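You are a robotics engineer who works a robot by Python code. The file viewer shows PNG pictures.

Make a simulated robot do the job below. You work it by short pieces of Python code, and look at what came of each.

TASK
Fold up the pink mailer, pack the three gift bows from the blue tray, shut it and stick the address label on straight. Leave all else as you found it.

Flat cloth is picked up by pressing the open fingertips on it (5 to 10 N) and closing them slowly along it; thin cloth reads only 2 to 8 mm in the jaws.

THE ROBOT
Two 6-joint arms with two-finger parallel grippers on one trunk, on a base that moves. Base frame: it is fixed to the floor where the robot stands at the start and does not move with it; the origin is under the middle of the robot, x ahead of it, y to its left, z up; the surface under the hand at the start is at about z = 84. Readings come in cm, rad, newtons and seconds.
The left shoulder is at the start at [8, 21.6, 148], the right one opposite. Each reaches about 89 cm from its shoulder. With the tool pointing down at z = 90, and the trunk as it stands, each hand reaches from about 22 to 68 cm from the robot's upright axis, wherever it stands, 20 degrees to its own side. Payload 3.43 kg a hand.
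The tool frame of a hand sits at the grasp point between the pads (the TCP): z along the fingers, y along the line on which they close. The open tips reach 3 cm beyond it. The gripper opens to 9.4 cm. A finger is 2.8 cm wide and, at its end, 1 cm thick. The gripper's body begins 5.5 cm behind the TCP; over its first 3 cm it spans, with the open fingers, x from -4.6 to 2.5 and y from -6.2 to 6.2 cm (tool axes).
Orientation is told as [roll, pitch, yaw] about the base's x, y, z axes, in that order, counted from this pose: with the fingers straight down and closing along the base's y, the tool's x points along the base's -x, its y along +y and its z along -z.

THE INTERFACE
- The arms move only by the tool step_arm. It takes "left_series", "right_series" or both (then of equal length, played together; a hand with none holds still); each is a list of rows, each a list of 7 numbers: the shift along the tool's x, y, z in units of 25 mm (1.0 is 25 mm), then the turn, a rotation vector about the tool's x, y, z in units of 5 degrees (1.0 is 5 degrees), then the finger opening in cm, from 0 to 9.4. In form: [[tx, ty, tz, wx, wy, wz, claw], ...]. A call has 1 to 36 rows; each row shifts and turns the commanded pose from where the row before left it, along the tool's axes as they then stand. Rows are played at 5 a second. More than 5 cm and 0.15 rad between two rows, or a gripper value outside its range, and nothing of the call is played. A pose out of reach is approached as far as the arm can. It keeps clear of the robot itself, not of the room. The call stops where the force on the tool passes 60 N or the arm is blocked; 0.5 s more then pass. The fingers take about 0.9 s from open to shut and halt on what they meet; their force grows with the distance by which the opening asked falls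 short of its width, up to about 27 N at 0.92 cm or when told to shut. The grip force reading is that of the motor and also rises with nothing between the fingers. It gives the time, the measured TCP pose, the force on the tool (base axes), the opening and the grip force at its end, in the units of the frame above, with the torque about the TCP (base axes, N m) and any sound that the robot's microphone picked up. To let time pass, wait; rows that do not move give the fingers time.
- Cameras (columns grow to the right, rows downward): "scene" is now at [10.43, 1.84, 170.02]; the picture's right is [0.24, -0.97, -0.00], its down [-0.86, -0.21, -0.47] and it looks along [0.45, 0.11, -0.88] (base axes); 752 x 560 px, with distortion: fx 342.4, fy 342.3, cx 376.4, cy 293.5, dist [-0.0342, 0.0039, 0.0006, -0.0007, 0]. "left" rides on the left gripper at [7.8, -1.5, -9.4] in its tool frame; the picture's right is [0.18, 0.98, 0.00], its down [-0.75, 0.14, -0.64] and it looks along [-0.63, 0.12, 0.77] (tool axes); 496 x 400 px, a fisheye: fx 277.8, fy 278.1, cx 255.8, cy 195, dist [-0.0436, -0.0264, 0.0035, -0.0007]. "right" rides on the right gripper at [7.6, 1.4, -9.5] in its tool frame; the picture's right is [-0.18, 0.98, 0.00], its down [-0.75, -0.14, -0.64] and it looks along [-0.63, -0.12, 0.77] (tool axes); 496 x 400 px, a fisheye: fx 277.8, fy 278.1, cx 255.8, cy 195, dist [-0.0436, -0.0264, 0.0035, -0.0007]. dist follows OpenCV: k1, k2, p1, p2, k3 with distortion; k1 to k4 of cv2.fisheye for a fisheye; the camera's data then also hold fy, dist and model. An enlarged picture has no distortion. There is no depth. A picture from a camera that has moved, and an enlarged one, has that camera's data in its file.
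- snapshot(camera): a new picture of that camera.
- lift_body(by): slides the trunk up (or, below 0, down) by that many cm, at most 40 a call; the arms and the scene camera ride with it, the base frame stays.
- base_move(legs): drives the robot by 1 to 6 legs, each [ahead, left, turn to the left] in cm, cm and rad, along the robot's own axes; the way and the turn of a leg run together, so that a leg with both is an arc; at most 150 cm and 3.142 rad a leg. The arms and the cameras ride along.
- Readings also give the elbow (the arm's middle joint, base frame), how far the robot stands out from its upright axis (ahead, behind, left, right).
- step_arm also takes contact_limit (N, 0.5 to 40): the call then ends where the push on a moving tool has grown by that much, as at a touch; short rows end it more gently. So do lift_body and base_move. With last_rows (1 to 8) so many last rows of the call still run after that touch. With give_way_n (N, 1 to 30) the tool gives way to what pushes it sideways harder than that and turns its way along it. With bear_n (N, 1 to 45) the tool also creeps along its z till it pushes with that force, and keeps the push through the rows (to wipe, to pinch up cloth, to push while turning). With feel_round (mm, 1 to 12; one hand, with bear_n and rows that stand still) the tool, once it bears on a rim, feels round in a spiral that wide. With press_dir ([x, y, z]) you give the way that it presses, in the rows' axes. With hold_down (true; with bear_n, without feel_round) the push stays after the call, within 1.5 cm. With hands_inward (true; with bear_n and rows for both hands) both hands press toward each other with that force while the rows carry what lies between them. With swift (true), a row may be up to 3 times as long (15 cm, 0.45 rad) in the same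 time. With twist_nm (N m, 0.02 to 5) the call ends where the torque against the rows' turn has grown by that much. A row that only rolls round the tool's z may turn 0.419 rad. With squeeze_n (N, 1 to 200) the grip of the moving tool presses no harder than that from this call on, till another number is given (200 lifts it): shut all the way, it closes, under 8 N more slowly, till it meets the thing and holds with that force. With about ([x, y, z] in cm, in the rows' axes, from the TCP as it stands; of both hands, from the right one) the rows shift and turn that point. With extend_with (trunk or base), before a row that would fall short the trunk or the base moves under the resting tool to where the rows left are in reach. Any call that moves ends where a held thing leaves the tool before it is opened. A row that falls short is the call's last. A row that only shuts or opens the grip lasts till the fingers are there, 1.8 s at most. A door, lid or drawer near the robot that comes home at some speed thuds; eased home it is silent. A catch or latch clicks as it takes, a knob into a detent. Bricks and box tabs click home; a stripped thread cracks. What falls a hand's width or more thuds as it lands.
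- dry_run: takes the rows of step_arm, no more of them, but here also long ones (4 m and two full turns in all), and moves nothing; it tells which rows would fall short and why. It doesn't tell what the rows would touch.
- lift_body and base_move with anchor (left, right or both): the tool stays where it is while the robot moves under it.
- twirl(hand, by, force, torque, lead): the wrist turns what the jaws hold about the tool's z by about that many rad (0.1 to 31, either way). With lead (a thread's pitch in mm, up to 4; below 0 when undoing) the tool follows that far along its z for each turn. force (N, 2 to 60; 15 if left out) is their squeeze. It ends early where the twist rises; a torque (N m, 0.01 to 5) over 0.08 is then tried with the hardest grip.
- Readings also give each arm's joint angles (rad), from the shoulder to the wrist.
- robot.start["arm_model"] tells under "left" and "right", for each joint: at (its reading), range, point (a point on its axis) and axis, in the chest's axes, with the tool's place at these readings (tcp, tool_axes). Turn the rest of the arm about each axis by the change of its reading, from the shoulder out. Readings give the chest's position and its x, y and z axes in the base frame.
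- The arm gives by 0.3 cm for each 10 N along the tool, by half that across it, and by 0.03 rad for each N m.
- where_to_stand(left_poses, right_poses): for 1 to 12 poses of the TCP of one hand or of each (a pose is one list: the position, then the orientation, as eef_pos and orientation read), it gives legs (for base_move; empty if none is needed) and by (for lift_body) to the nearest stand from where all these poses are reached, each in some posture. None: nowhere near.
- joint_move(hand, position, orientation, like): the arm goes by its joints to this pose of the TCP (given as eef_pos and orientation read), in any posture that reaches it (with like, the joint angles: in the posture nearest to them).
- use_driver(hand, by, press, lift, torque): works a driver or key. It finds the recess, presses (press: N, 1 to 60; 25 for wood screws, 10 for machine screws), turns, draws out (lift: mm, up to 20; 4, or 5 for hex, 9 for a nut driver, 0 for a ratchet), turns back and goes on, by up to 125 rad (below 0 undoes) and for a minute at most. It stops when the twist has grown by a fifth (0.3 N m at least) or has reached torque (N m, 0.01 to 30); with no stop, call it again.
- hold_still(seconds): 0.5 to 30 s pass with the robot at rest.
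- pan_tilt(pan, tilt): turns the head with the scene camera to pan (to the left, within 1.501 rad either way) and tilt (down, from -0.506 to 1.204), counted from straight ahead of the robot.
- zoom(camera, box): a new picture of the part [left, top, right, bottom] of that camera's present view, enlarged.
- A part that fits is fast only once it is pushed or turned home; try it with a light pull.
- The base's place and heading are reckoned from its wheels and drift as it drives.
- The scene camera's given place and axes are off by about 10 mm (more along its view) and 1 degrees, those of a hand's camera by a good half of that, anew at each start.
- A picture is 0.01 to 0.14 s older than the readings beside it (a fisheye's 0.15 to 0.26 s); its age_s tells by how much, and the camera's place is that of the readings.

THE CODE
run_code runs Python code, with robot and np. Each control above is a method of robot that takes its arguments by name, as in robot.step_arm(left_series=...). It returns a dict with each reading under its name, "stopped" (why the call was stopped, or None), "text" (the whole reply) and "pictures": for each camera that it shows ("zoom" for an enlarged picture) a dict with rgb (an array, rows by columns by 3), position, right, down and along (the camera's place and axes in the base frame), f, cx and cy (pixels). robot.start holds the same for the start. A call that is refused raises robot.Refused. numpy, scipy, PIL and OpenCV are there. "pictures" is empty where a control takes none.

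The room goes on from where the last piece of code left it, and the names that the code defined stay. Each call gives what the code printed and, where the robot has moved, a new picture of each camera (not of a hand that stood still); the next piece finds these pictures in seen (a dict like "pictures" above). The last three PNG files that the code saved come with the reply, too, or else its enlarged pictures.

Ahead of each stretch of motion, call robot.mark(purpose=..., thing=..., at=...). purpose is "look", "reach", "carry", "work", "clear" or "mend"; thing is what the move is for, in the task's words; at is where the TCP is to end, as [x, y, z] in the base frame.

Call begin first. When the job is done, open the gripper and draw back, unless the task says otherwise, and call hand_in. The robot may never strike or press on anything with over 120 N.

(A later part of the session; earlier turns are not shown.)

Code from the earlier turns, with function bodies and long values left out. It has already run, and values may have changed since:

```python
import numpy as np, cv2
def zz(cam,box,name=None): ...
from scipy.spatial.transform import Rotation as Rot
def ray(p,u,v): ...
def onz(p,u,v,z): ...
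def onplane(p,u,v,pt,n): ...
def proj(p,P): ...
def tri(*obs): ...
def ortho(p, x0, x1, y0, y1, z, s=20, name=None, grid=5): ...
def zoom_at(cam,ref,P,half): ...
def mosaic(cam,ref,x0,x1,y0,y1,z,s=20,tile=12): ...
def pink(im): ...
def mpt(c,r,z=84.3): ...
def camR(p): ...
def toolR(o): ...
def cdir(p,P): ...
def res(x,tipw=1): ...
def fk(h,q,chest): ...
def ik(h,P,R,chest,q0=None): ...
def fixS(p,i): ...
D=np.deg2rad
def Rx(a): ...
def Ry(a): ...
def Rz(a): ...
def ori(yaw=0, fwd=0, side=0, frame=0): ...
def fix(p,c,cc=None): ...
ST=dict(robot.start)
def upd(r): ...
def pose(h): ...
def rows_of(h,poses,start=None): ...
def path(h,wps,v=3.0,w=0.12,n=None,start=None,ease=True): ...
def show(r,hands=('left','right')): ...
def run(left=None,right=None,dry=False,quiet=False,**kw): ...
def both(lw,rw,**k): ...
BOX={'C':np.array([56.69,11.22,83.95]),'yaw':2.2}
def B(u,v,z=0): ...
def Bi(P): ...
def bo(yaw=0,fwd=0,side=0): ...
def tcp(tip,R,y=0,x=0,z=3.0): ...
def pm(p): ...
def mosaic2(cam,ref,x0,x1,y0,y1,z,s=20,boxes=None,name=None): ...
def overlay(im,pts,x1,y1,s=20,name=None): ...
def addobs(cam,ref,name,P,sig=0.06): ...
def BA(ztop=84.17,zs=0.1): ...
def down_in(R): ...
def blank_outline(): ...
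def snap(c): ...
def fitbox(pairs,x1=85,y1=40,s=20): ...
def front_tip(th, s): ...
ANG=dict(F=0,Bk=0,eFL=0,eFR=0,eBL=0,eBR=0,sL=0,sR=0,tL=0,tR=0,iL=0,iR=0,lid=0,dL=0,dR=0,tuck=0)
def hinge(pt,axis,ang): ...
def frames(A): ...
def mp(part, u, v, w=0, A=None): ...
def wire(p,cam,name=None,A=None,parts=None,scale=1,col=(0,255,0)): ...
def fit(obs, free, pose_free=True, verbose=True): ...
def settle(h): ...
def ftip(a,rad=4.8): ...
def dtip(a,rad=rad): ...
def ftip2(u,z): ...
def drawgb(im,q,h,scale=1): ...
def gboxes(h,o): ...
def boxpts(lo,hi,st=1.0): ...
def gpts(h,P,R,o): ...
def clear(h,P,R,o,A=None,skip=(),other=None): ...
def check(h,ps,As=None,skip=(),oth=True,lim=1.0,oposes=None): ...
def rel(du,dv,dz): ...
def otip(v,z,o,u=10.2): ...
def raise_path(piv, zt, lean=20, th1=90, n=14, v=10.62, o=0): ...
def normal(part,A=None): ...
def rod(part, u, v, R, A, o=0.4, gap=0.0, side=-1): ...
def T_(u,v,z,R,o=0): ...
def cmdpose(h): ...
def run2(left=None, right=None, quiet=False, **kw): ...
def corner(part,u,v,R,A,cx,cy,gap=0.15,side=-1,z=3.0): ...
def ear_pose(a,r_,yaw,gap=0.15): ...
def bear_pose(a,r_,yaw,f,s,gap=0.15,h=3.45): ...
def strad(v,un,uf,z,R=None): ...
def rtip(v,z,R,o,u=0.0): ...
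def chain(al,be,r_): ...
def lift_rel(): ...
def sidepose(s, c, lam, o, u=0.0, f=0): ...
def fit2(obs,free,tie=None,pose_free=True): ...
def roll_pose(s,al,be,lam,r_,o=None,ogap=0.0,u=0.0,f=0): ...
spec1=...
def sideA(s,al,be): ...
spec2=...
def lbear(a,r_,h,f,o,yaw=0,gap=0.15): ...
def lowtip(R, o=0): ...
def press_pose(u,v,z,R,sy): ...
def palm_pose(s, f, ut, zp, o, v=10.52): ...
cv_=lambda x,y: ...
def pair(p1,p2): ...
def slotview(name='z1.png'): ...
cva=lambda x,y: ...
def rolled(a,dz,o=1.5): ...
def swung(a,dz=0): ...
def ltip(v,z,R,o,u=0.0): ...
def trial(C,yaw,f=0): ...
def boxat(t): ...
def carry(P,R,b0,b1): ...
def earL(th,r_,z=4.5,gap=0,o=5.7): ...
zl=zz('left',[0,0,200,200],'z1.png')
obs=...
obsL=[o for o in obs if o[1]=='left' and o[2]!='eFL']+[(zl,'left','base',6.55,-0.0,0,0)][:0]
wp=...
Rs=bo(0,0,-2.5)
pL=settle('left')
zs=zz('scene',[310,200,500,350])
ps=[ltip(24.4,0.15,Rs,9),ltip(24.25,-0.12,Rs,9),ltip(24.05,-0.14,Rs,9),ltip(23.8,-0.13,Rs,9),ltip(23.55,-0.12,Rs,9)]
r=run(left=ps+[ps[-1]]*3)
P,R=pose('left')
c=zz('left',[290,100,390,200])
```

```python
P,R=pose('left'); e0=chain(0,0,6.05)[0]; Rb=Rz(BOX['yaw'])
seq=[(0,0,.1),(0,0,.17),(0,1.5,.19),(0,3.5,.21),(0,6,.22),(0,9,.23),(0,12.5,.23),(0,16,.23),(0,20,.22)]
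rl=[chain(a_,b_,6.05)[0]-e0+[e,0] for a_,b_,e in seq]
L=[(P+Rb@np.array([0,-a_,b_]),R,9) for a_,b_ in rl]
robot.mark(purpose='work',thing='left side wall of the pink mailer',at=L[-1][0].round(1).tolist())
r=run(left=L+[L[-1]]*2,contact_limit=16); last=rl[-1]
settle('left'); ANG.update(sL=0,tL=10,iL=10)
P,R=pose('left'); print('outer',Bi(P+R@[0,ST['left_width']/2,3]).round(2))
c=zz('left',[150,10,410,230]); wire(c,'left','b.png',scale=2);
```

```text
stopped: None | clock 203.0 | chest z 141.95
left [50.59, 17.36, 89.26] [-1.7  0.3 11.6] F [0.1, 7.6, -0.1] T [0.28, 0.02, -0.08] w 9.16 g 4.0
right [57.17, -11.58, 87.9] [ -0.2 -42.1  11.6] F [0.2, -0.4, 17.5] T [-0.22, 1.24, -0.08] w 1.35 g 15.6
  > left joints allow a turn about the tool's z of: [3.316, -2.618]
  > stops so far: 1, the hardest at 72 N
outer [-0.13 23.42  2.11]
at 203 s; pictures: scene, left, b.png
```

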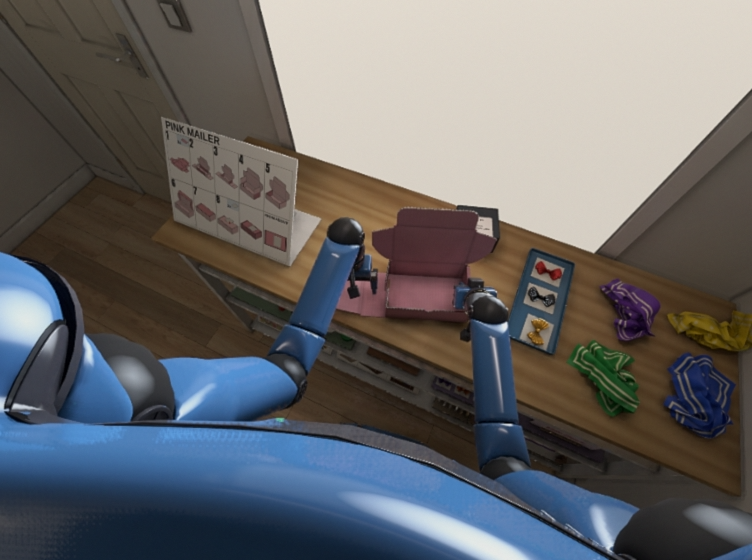

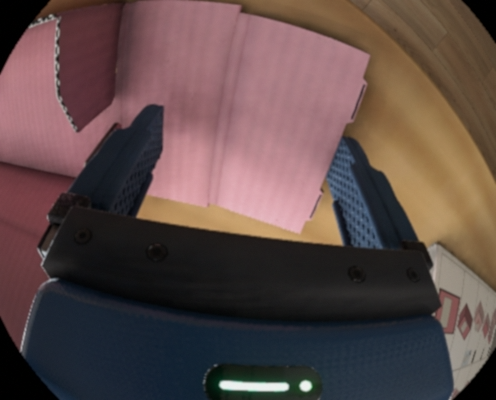

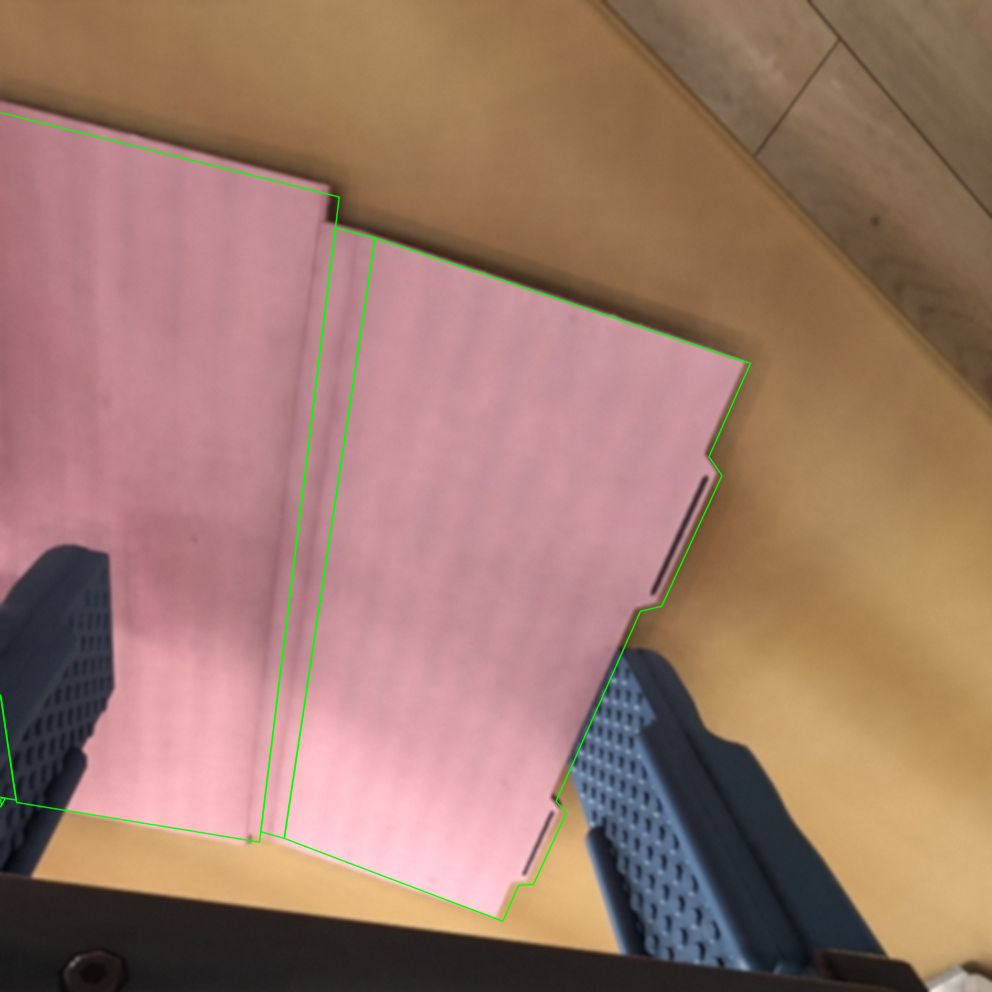

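```python
P,R=pose('left')
seq=[(0,26,.19),(2,31,.15),(6,35,.13),(11,38,.1),(16,40,.1),(21,41,.1)]
rl=[chain(a_,b_,6.05)[0]-e0+[e,0]-last for a_,b_,e in seq]
L=[(P+Rb@np.array([0,-a_,b_]),R,9) for a_,b_ in rl]
robot.mark(purpose='work',thing='left side wall of the pink mailer',at=L[-1][0].round(1).tolist())
r=run(left=L+[L[-1]],contact_limit=18)
pL=settle('left'); ANG.update(sL=21,tL=21,iL=21)
P,R=pose('left'); print('outer',Bi(P+R@[0,ST['left_width']/2,3]).round(2))
wire(pL,'left','b.png',scale=2);
```

```text
stopped: None | clock 206.4 | chest z 142.12
left [51.23, 14.06, 95.21] [-2.4  0.3 11.6] F [-0.7, 0.0, 0.4] T [-0.01, 0.01, 0.0] w 8.99 g 0.0
right [57.17, -11.6, 87.9] [ -0.1 -42.2  11.5] F [0.5, 0.6, 18.7] T [-0.23, 1.26, -0.06] w 1.35 g 15.4
  > left joints allow a turn about the tool's z of: [3.316, -2.618]
  > stops so far: 1, the hardest at 72 N
outer [-0.1  19.84  7.87]
at 206 s; pictures: scene, left, b.png
```

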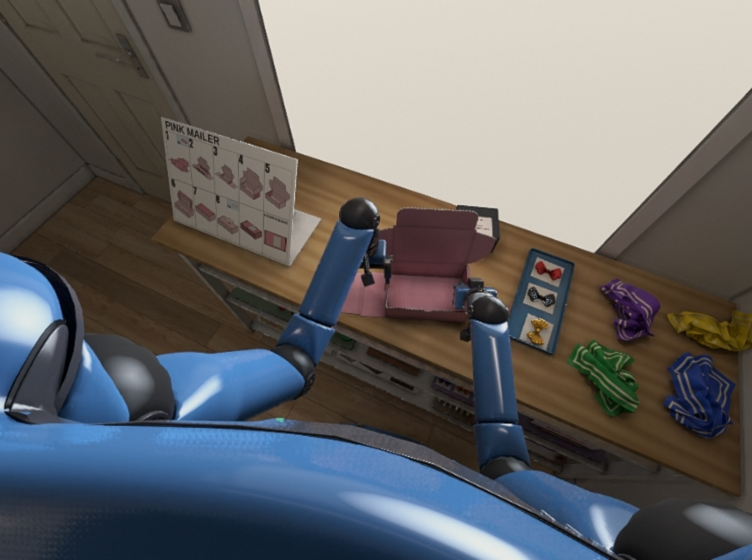

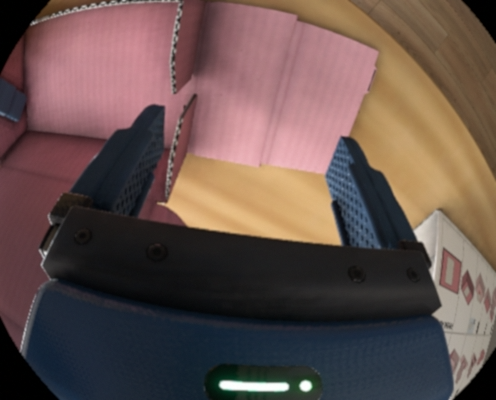

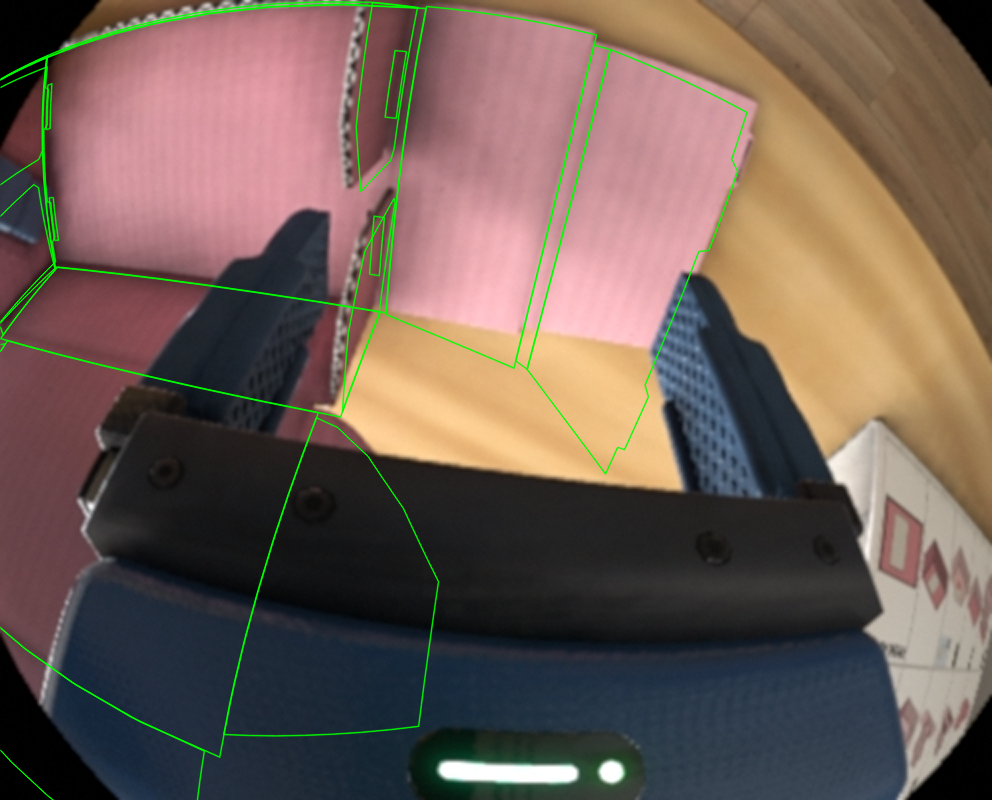

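```python
c=zz('left',[200,0,410,200],'z1.png'); zs=zz('scene',[325,260,405,330],'z2.png')
```

```text
at 206 s; pictures: z1.png, z2.png
```

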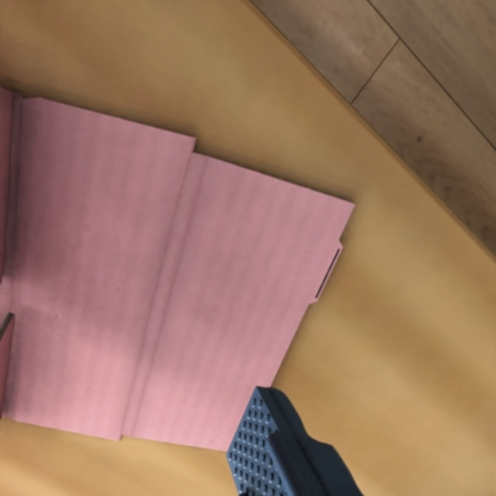

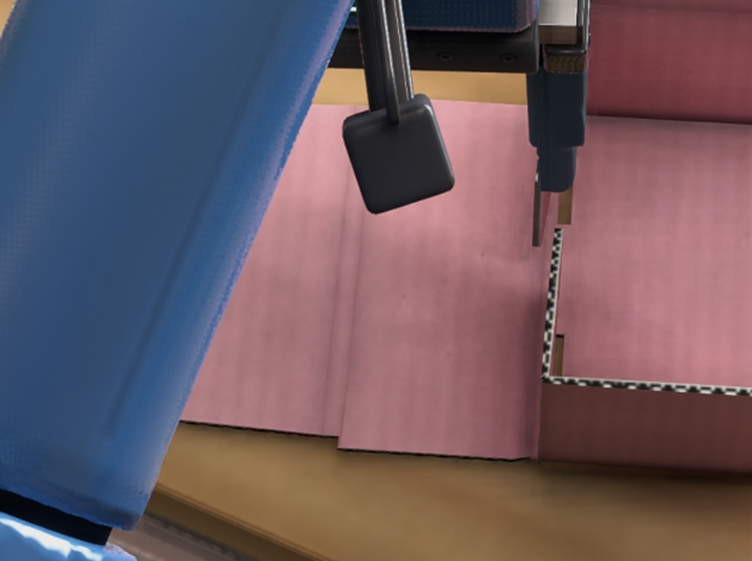

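```python
ANG.update(sL=3,tL=5,iL=5)
obs=[(c,'left','iL',-6.08,23.9,354,204),(c,'left','iL',-4.6,24.2,342,246),(c,'left','iL',-2.4,24.2,317,301),(c,'left','sL',-6.78,17.2,195,138),(c,'left','sL',6.78,17.2,121,440),(zs,'scene','sL',-6.78,17.2,338,448),(zs,'scene','base',2.13,9.98,571,224),(zs,'scene','base',-2.13,9.98,565,335)]
sv=dict(BOX); fit2(obs,['sL','tL'],tie={'iL':'tL'}); print(Bi(mp('iL',0,23.9)),Bi(mp('sL',0,17.2)))
wire(c,'left','z1.png',scale=2); wire(zs,'scene','z2.png',scale=1.3);
```

```text
C [54.31 -1.46 84.16] yaw 11.3 {'sL': -1.4, 'tL': 0.8} res [0.03 0.02 0.02 0.03 0.08 0.08 0.05 0.05]
[ 1.65193150e-16  2.38981568e+01 -1.31778846e-01] [-3.52857434e-15  1.71982364e+01 -1.49647199e-01]
at 206 s; pictures: z1.png, z2.png
```

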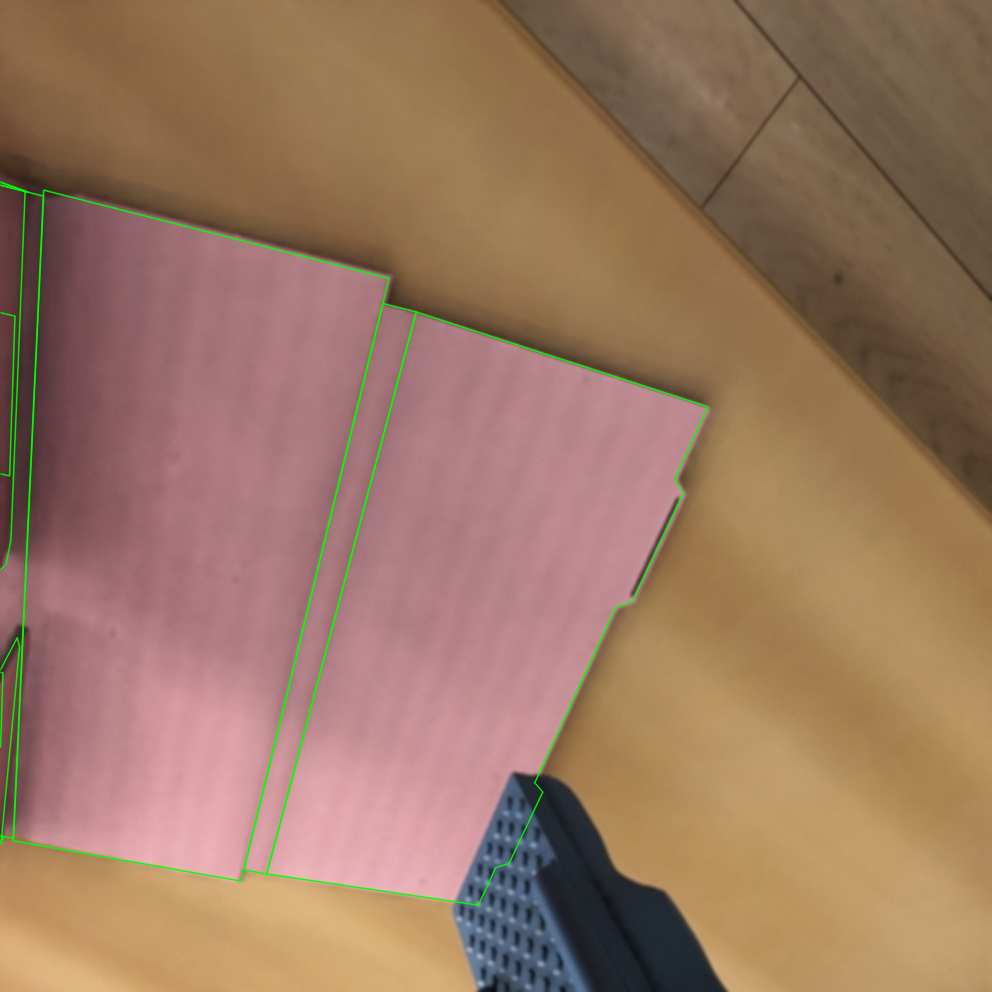

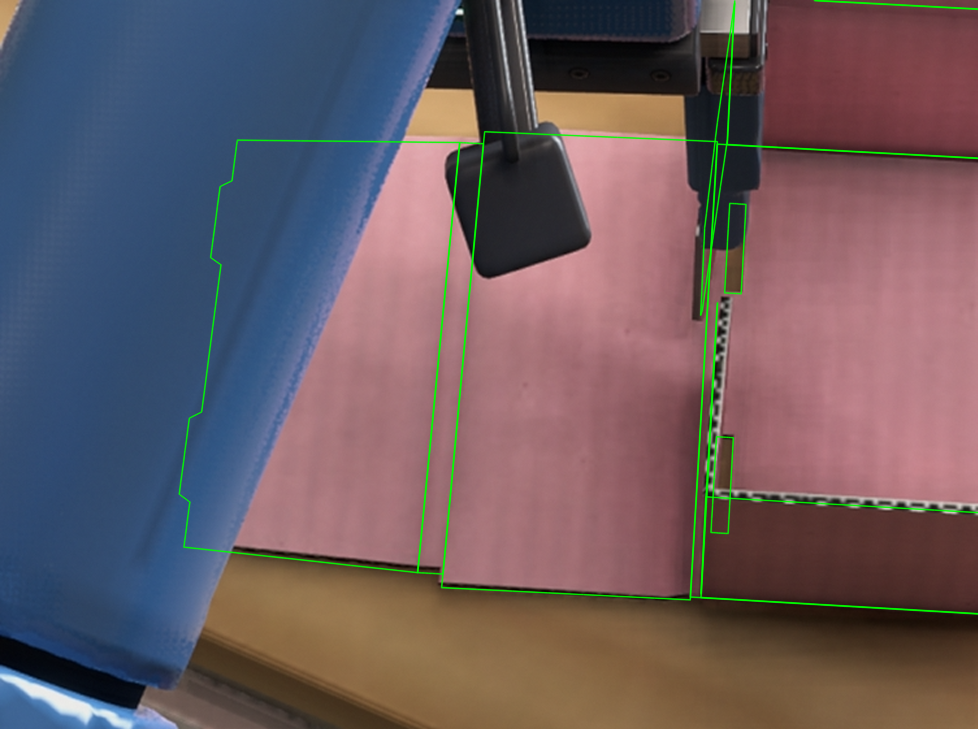

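```python
ANG.update(sL=0,tL=0.8,iL=0.8)
Rb=Rz(BOX['yaw']); axu=Rb@np.array([1,0,0.]); PR0,RR0=pose('right'); pvR=B(0,-11.0,-0.15)
def tipbox(a,dz,o=0):
    Q=Rot.from_rotvec(D(a)*axu).as_matrix(); return (pvR+Q@(PR0-pvR)+np.array([0,0,dz]),Q@RR0,o)
wl=[sidepose(1,(-7.0,8.7),10,4.5,f=1),sidepose(1,(-12.6,7.4),24,0.5,f=3),sidepose(1,(-14.6,4.8),35,0,f=5),sidepose(1,(-14.4,2.6),42,0,f=5)]
pl=path('left',wl,v=2.0,w=0.1); n=len(pl); print(n)
tt=np.clip((np.arange(1,n+1)-4)/(n-5),0,1); tt=tt*tt*(3-2*tt)
pr=[tipbox(5.5*t,0.5*min(1,(i+1)/3)) for i,t in enumerate(tt)]
check('left',[(a_,b_,max(c_,.2)) for a_,b_,c_ in pl],lim=3.0,skip=('table','iL','tL','sL'))
robot.mark(purpose='mend',thing='left side wall of the pink mailer',at=pl[-1][0].round(1).tolist())
r=run(left=pl,right=pr)
pL=settle('left'); pR=settle('right')
wire(pL,'left','z1.png',scale=2); zs=zz('scene',[310,200,510,350]); wire(zs,'scene','z2.png',scale=1.3);
```

```text
11
0 [(2.81, 'tip-', 'eBL')]
checked 11
stopped: None | clock 209.3 | chest z 142.19
left [49.03, 25.21, 88.29] [-42.3  -3.6  14.8] F [0.3, -0.1, 0.0] T [-0.04, -0.03, 0.0] w 0.0 g 21.4
right [57.16, -11.99, 87.96] [  6.9 -42.2   6.7] F [-1.2, -0.3, 8.6] T [-0.22, 0.73, 0.0] w 1.33 g 26.7
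  > left joints allow a turn about the tool's z of: [2.793, -3.142]
  > right joints allow a turn about the tool's z of: [2.967, -2.793]
  > stops so far: 1, the hardest at 72 N
at 209 s; pictures: scene, right, left, z1.png, z2.png
```

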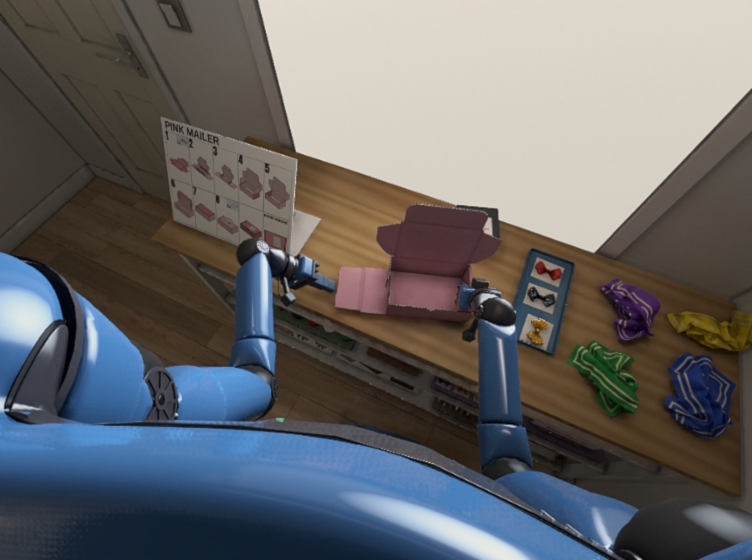

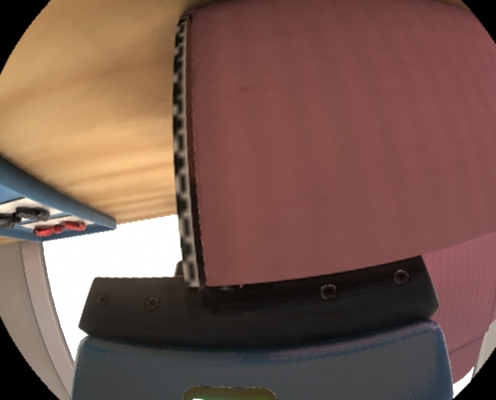

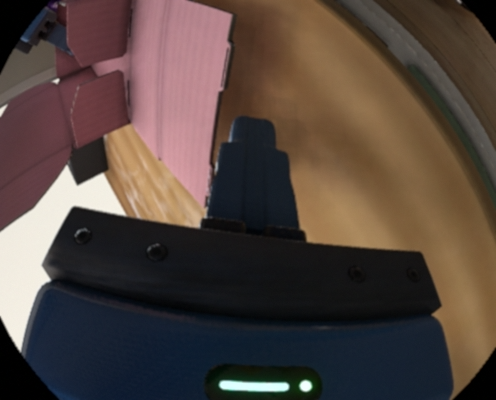

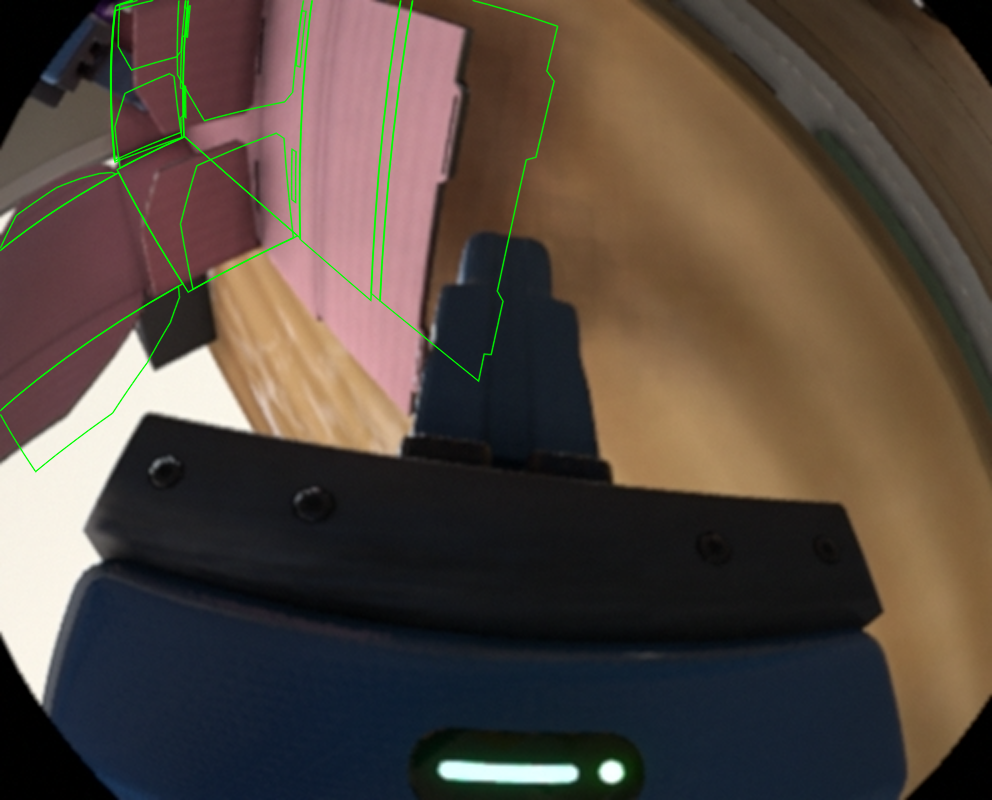

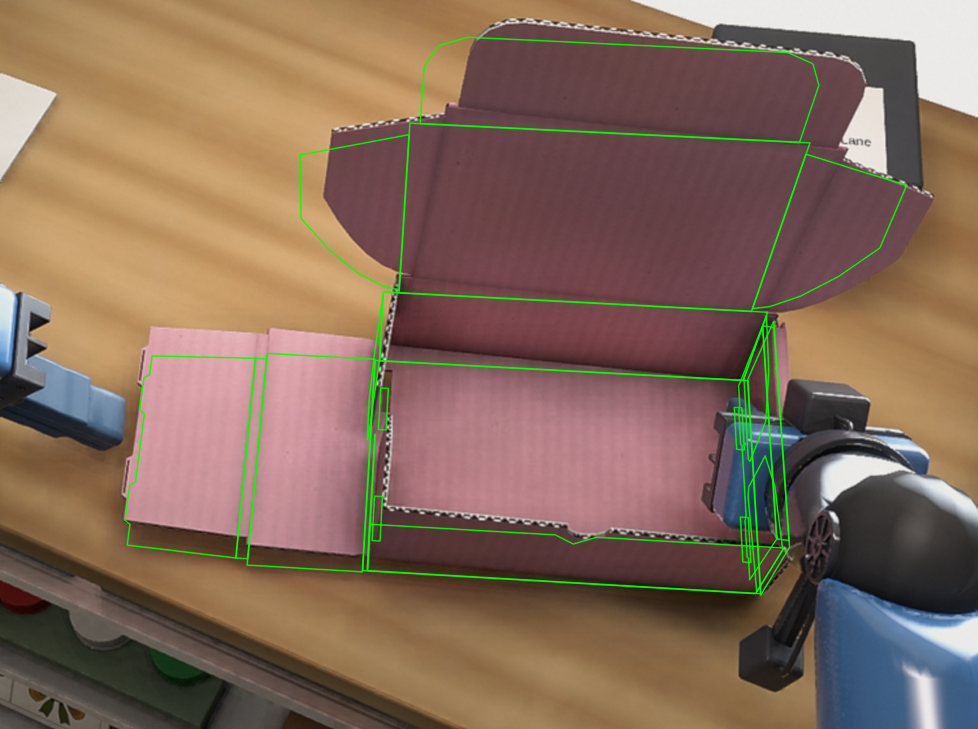

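```python
X,e_=tri((fix(pL,'left'),469/2,29/2),(fix(zs,'scene'),124/1.3,520/1.3)); print(Bi(X).round(2),e_)
X,e_=tri((fix(pL,'left'),410/2,422/2),(fix(zs,'scene'),151/1.3,327/1.3)); print(Bi(X).round(2),e_)
P,R=pose('left'); print('tip',Bi(P+R@[0,-0.4,2.6]).round(2))
for sp in spec1: print(roll_pose(1,*sp,f=5)[1])
```

```text
[-5.83 23.77  2.9 ] [0.02, 0.02]
[ 6.33 23.73  3.08] [0.09, 0.09]
tip [ 0.41 25.25  2.44]
(7, 19, 45, 0, 'c', array([-11.87,   2.2 ]), 'outer tip', array([-11.87,   1.63]))
(12, 28, 45, 0, 'c', array([-10.94,   4.08]), 'outer tip', array([-10.94,   3.51]))
(20, 37, 44, 0.5, 'c', array([-9.58,  6.16]), 'outer tip', array([-9.95,  5.25]))
(33, 45, 42, 2, 'c', array([-7.31,  8.46]), 'outer tip', array([-8.82,  6.55]))
(48, 52, 40, 3.5, 'c', array([-4.25, 10.09]), 'outer tip', array([-6.98,  7.27]))
(61, 60, 38, 4.5, 'c', array([-1.23, 10.52]), 'outer tip', array([-4.84,  7.19]))
(70, 70, 36, 5, 'c', array([ 1.1 , 10.05]), 'outer tip', array([-3.03,  6.55]))
(75, 80, 35, 5.1, 'c', array([2.48, 9.23]), 'outer tip', array([-1.8 ,  5.75]))
(79, 90, 32, np.float64(5.23), 'c', array([3.45, 8.27]), 'outer tip', array([-1.11,  4.95]))
at 209 s; pictures: none, as the robot has not moved
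```

```python
BOX['C']=BOX['C']+Rb@np.array([0.15,0,0])
wl=[sidepose(1,(-13.5,1.6),45,0,f=5),sidepose(1,(-12.55,1.6),45,0,f=5),roll_pose(1,*spec1[0],f=5)[0],roll_pose(1,*spec1[1],f=5)[0]]
pl=path('left',wl,v=0.7,w=0.06); n=len(pl); print(n)
PR1,RR1=pose('right'); k0=5
tt=np.clip((np.arange(1,n+1)-k0)/(n-k0-1),0,1); tt=tt*tt*(3-2*tt)
def tipbox2(a,dz,o):
    Q=Rot.from_rotvec(D(a)*axu).as_matrix(); return (pvR+Q@(PR1-pvR)+np.array([0,0,dz]),Q@RR1,o)
pr=[tipbox2(-5.5*t,-0.55*t,0) for t in tt]
robot.mark(purpose='work',thing='left side wall of the pink mailer',at=pl[-1][0].round(1).tolist())
r=run(left=pl,right=pr)
pL=settle('left'); pR=settle('right'); ANG.update(sideA(1,12,28))
wire(pL,'left','z1.png',scale=2); zs=zz('scene',[310,200,510,350]); wire(zs,'scene','z2.png',scale=1.3);
```

```text
10
stopped: None | clock 212.5 | chest z 142.03
left [49.51, 22.12, 89.95] [-45.1  -3.6  15. ] F [-1.6, 1.5, -1.3] T [0.02, -0.03, 0.0] w 0.0 g 21.6
right [57.15, -11.6, 87.95] [ -0.2 -42.2  11.6] F [-0.2, -2.8, 19.3] T [-0.16, 1.3, -0.04] w 1.33 g 27.3
  > left joints allow a turn about the tool's z of: [2.793, -2.967]
  > right joints allow a turn about the tool's z of: [2.967, -2.967]
  > stops so far: 1, the hardest at 72 N
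at 213 s; pictures: scene, right, left, z1.png, z2.png
```

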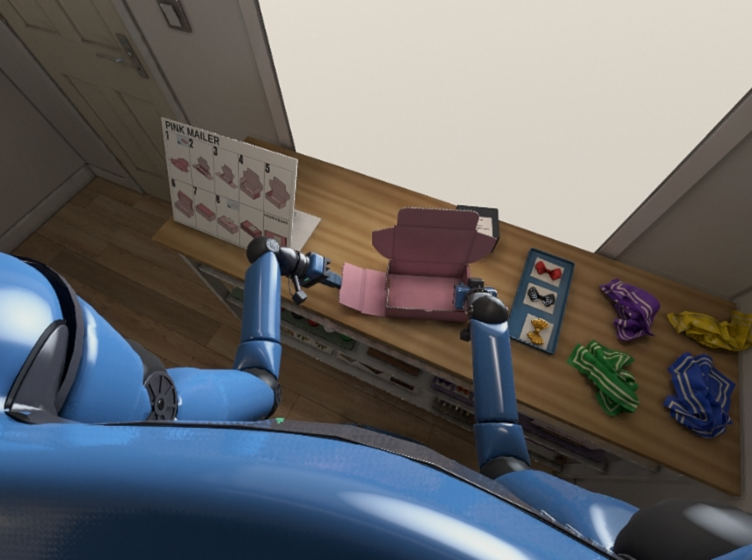

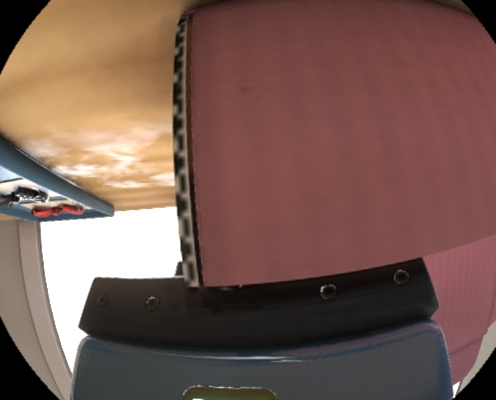

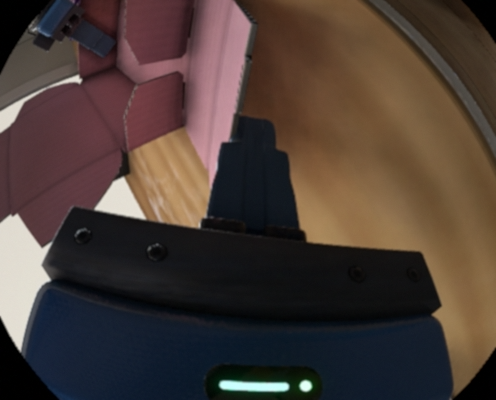

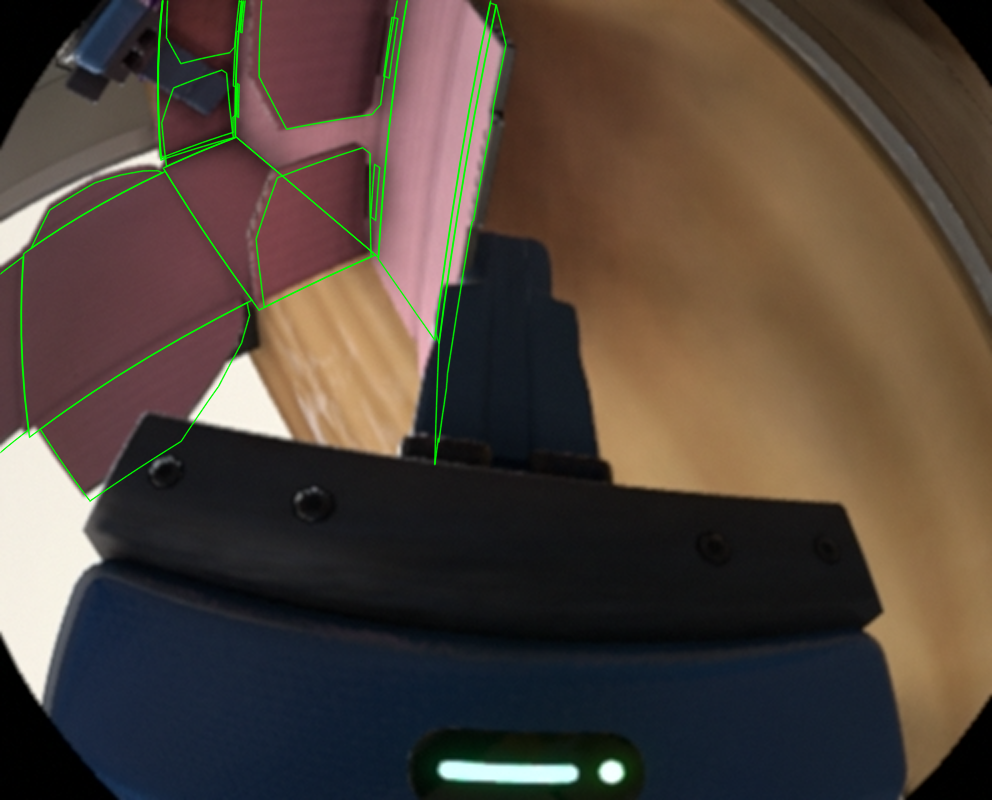

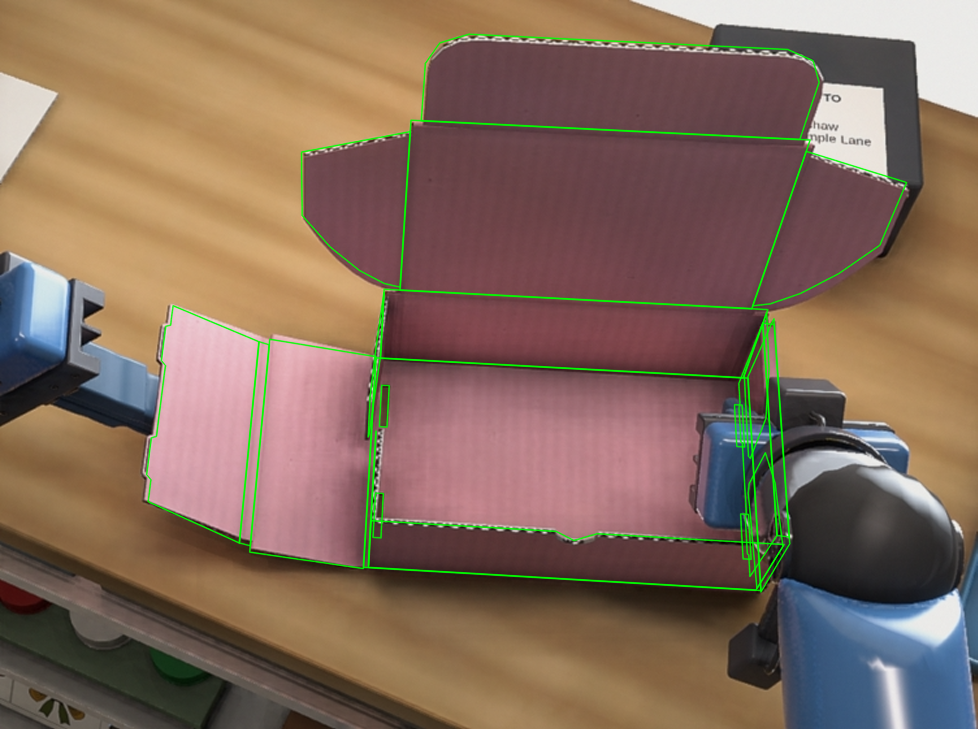

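```python
fs=[5,4,3,2,1,0,0]
wp=[roll_pose(1,*sp,f=f_)[0] for sp,f_ in zip(spec1[2:],fs)]
oth=gpts('right',*pose('right'),1.3)
for sp,q in zip(spec1[2:],wp): print(sp[:2],[x for x in clear('left',q[0],q[1],max(q[2],.1),{**ANG,**sideA(1,*sp[:2])},other=oth) if x[0]<2.5 and x[2] not in('iL','tL','sL')][:4])
ps=path('left',wp,v=1.1,w=0.06); print(len(ps))
robot.mark(purpose='work',thing='left side wall of the pink mailer',at=ps[-1][0].round(1).tolist())
r=run(left=ps,contact_limit=10)
pL=settle('left'); ANG.update(sideA(1,88,85))
wire(pL,'left','z1.png',scale=2); zs=zz('scene',[340,230,440,330]); wire(zs,'scene','z2.png',scale=1.3);
```

```text
(20, 37) []
(33, 45) []
(48, 52) []
(61, 60) []
(70, 70) []
(75, 80) [(1.72, 'tip+', 'eBL'), (2.18, 'tip+', 'eFL')]
(79, 90) [(0.96, 'tip+', 'eBL'), (1.39, 'tip+', 'eFL')]
18
stopped: None | clock 219.9 | chest z 142.03
left [52.21, 9.68, 93.09] [-32.6   0.2  11.2] F [1.0, 0.4, 2.5] T [-0.08, -0.03, 0.05] w 5.18 g 0.0
right [57.13, -11.56, 88.04] [ -0.3 -42.2  11.7] F [-1.1, -0.1, 19.9] T [-0.26, 1.36, 0.04] w 1.33 g 27.1
  > left joints allow a turn about the tool's z of: [3.316, -2.618]
  > stops so far: 1, the hardest at 72 N
at 220 s; pictures: scene, left, z1.png, z2.png
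```

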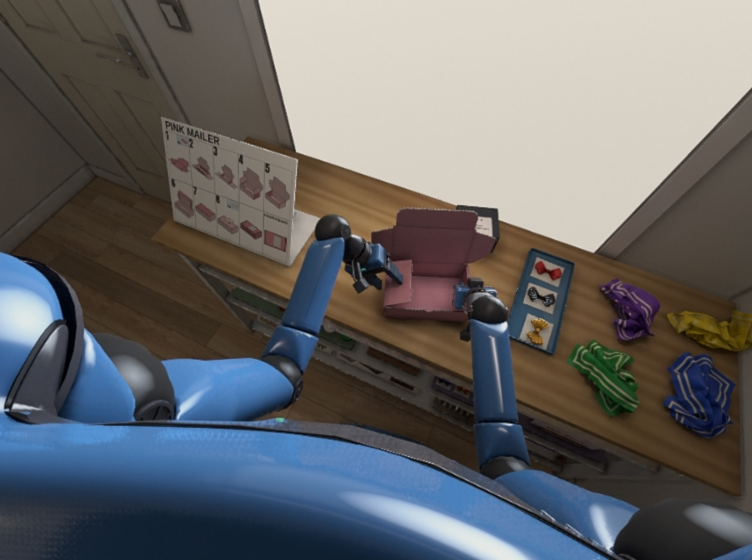

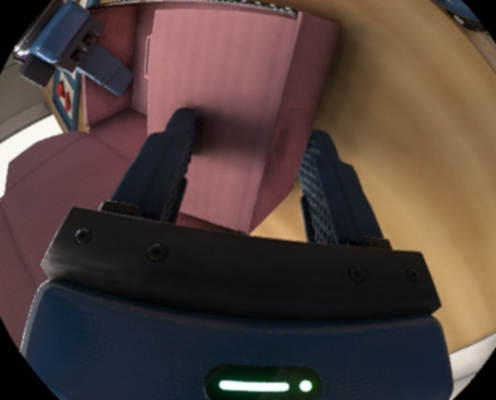

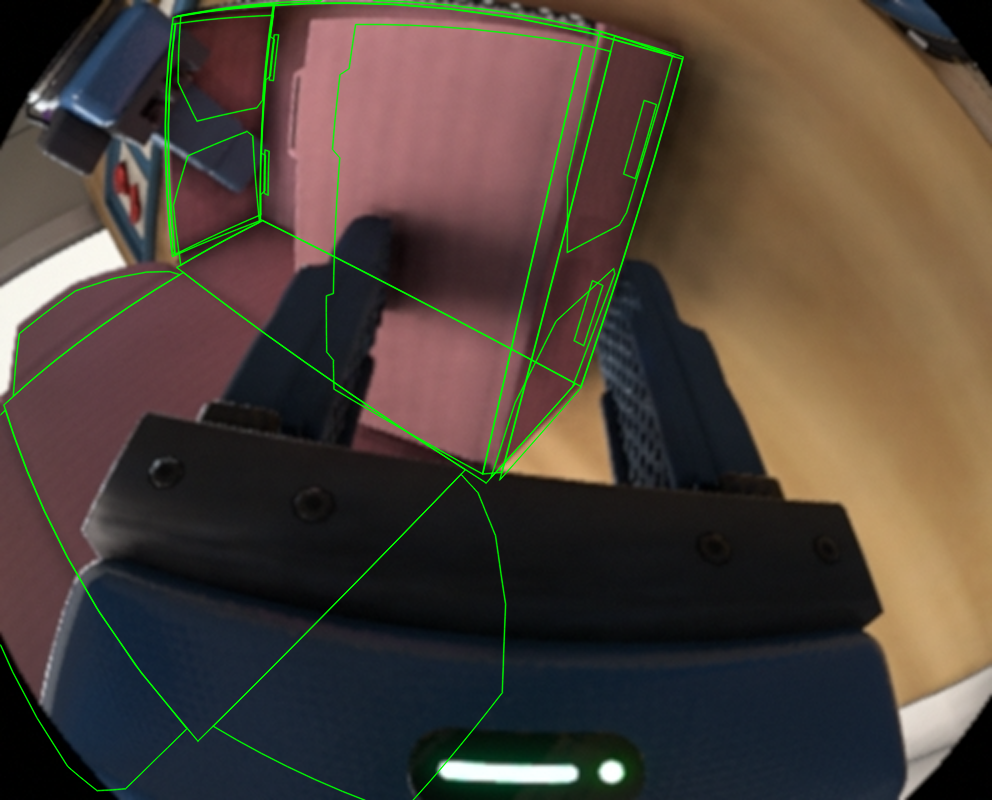

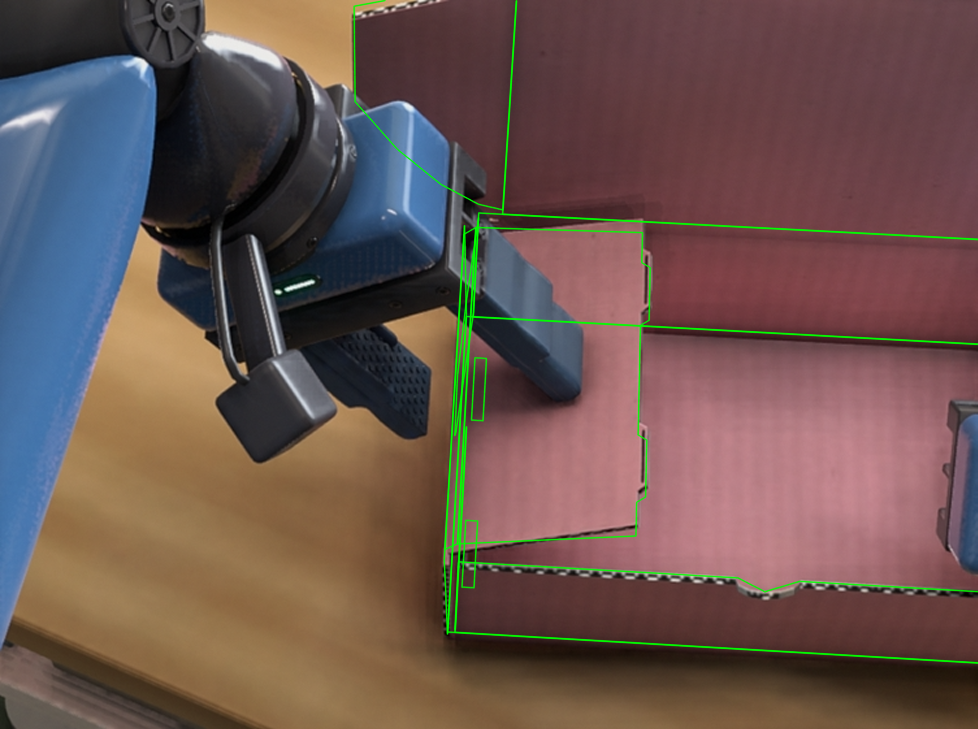

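```python
ANG.update(eBL=92,eFL=92)
ps=path('left',[roll_pose(1,*sp)[0] for sp in spec2],n=12)
robot.mark(purpose='work',thing='left inner wall of the pink mailer',at=ps[-1][0].round(1).tolist())
r=run(left=ps+[ps[-1]],contact_limit=14)
pL=settle('left'); ANG.update(sideA(1,88,148))
c=zz('left',[100,0,390,260]); wire(c,'left','z1.png',scale=2,parts=['base','sL','tL','iL','F','Bk']); zs=zz('scene',[350,240,440,330]); wire(zs,'scene','z2.png',scale=1.3,parts=['base']);
```

```text
stopped: None | clock 223.9 | chest z 142.03
left [52.34, 8.32, 90.24] [-9.1  0.  11.3] F [-0.7, 1.6, 3.8] T [0.01, 0.0, -0.02] w 2.98 g 1.9
right [57.14, -11.57, 88.04] [ -0.4 -42.3  11.7] F [0.7, 0.1, 18.7] T [-0.24, 1.3, -0.03] w 1.33 g 26.9
  > left joints allow a turn about the tool's z of: [3.316, -2.443]
  > stops so far: 1, the hardest at 72 N
at 224 s; pictures: scene, left, z1.png, z2.png
```

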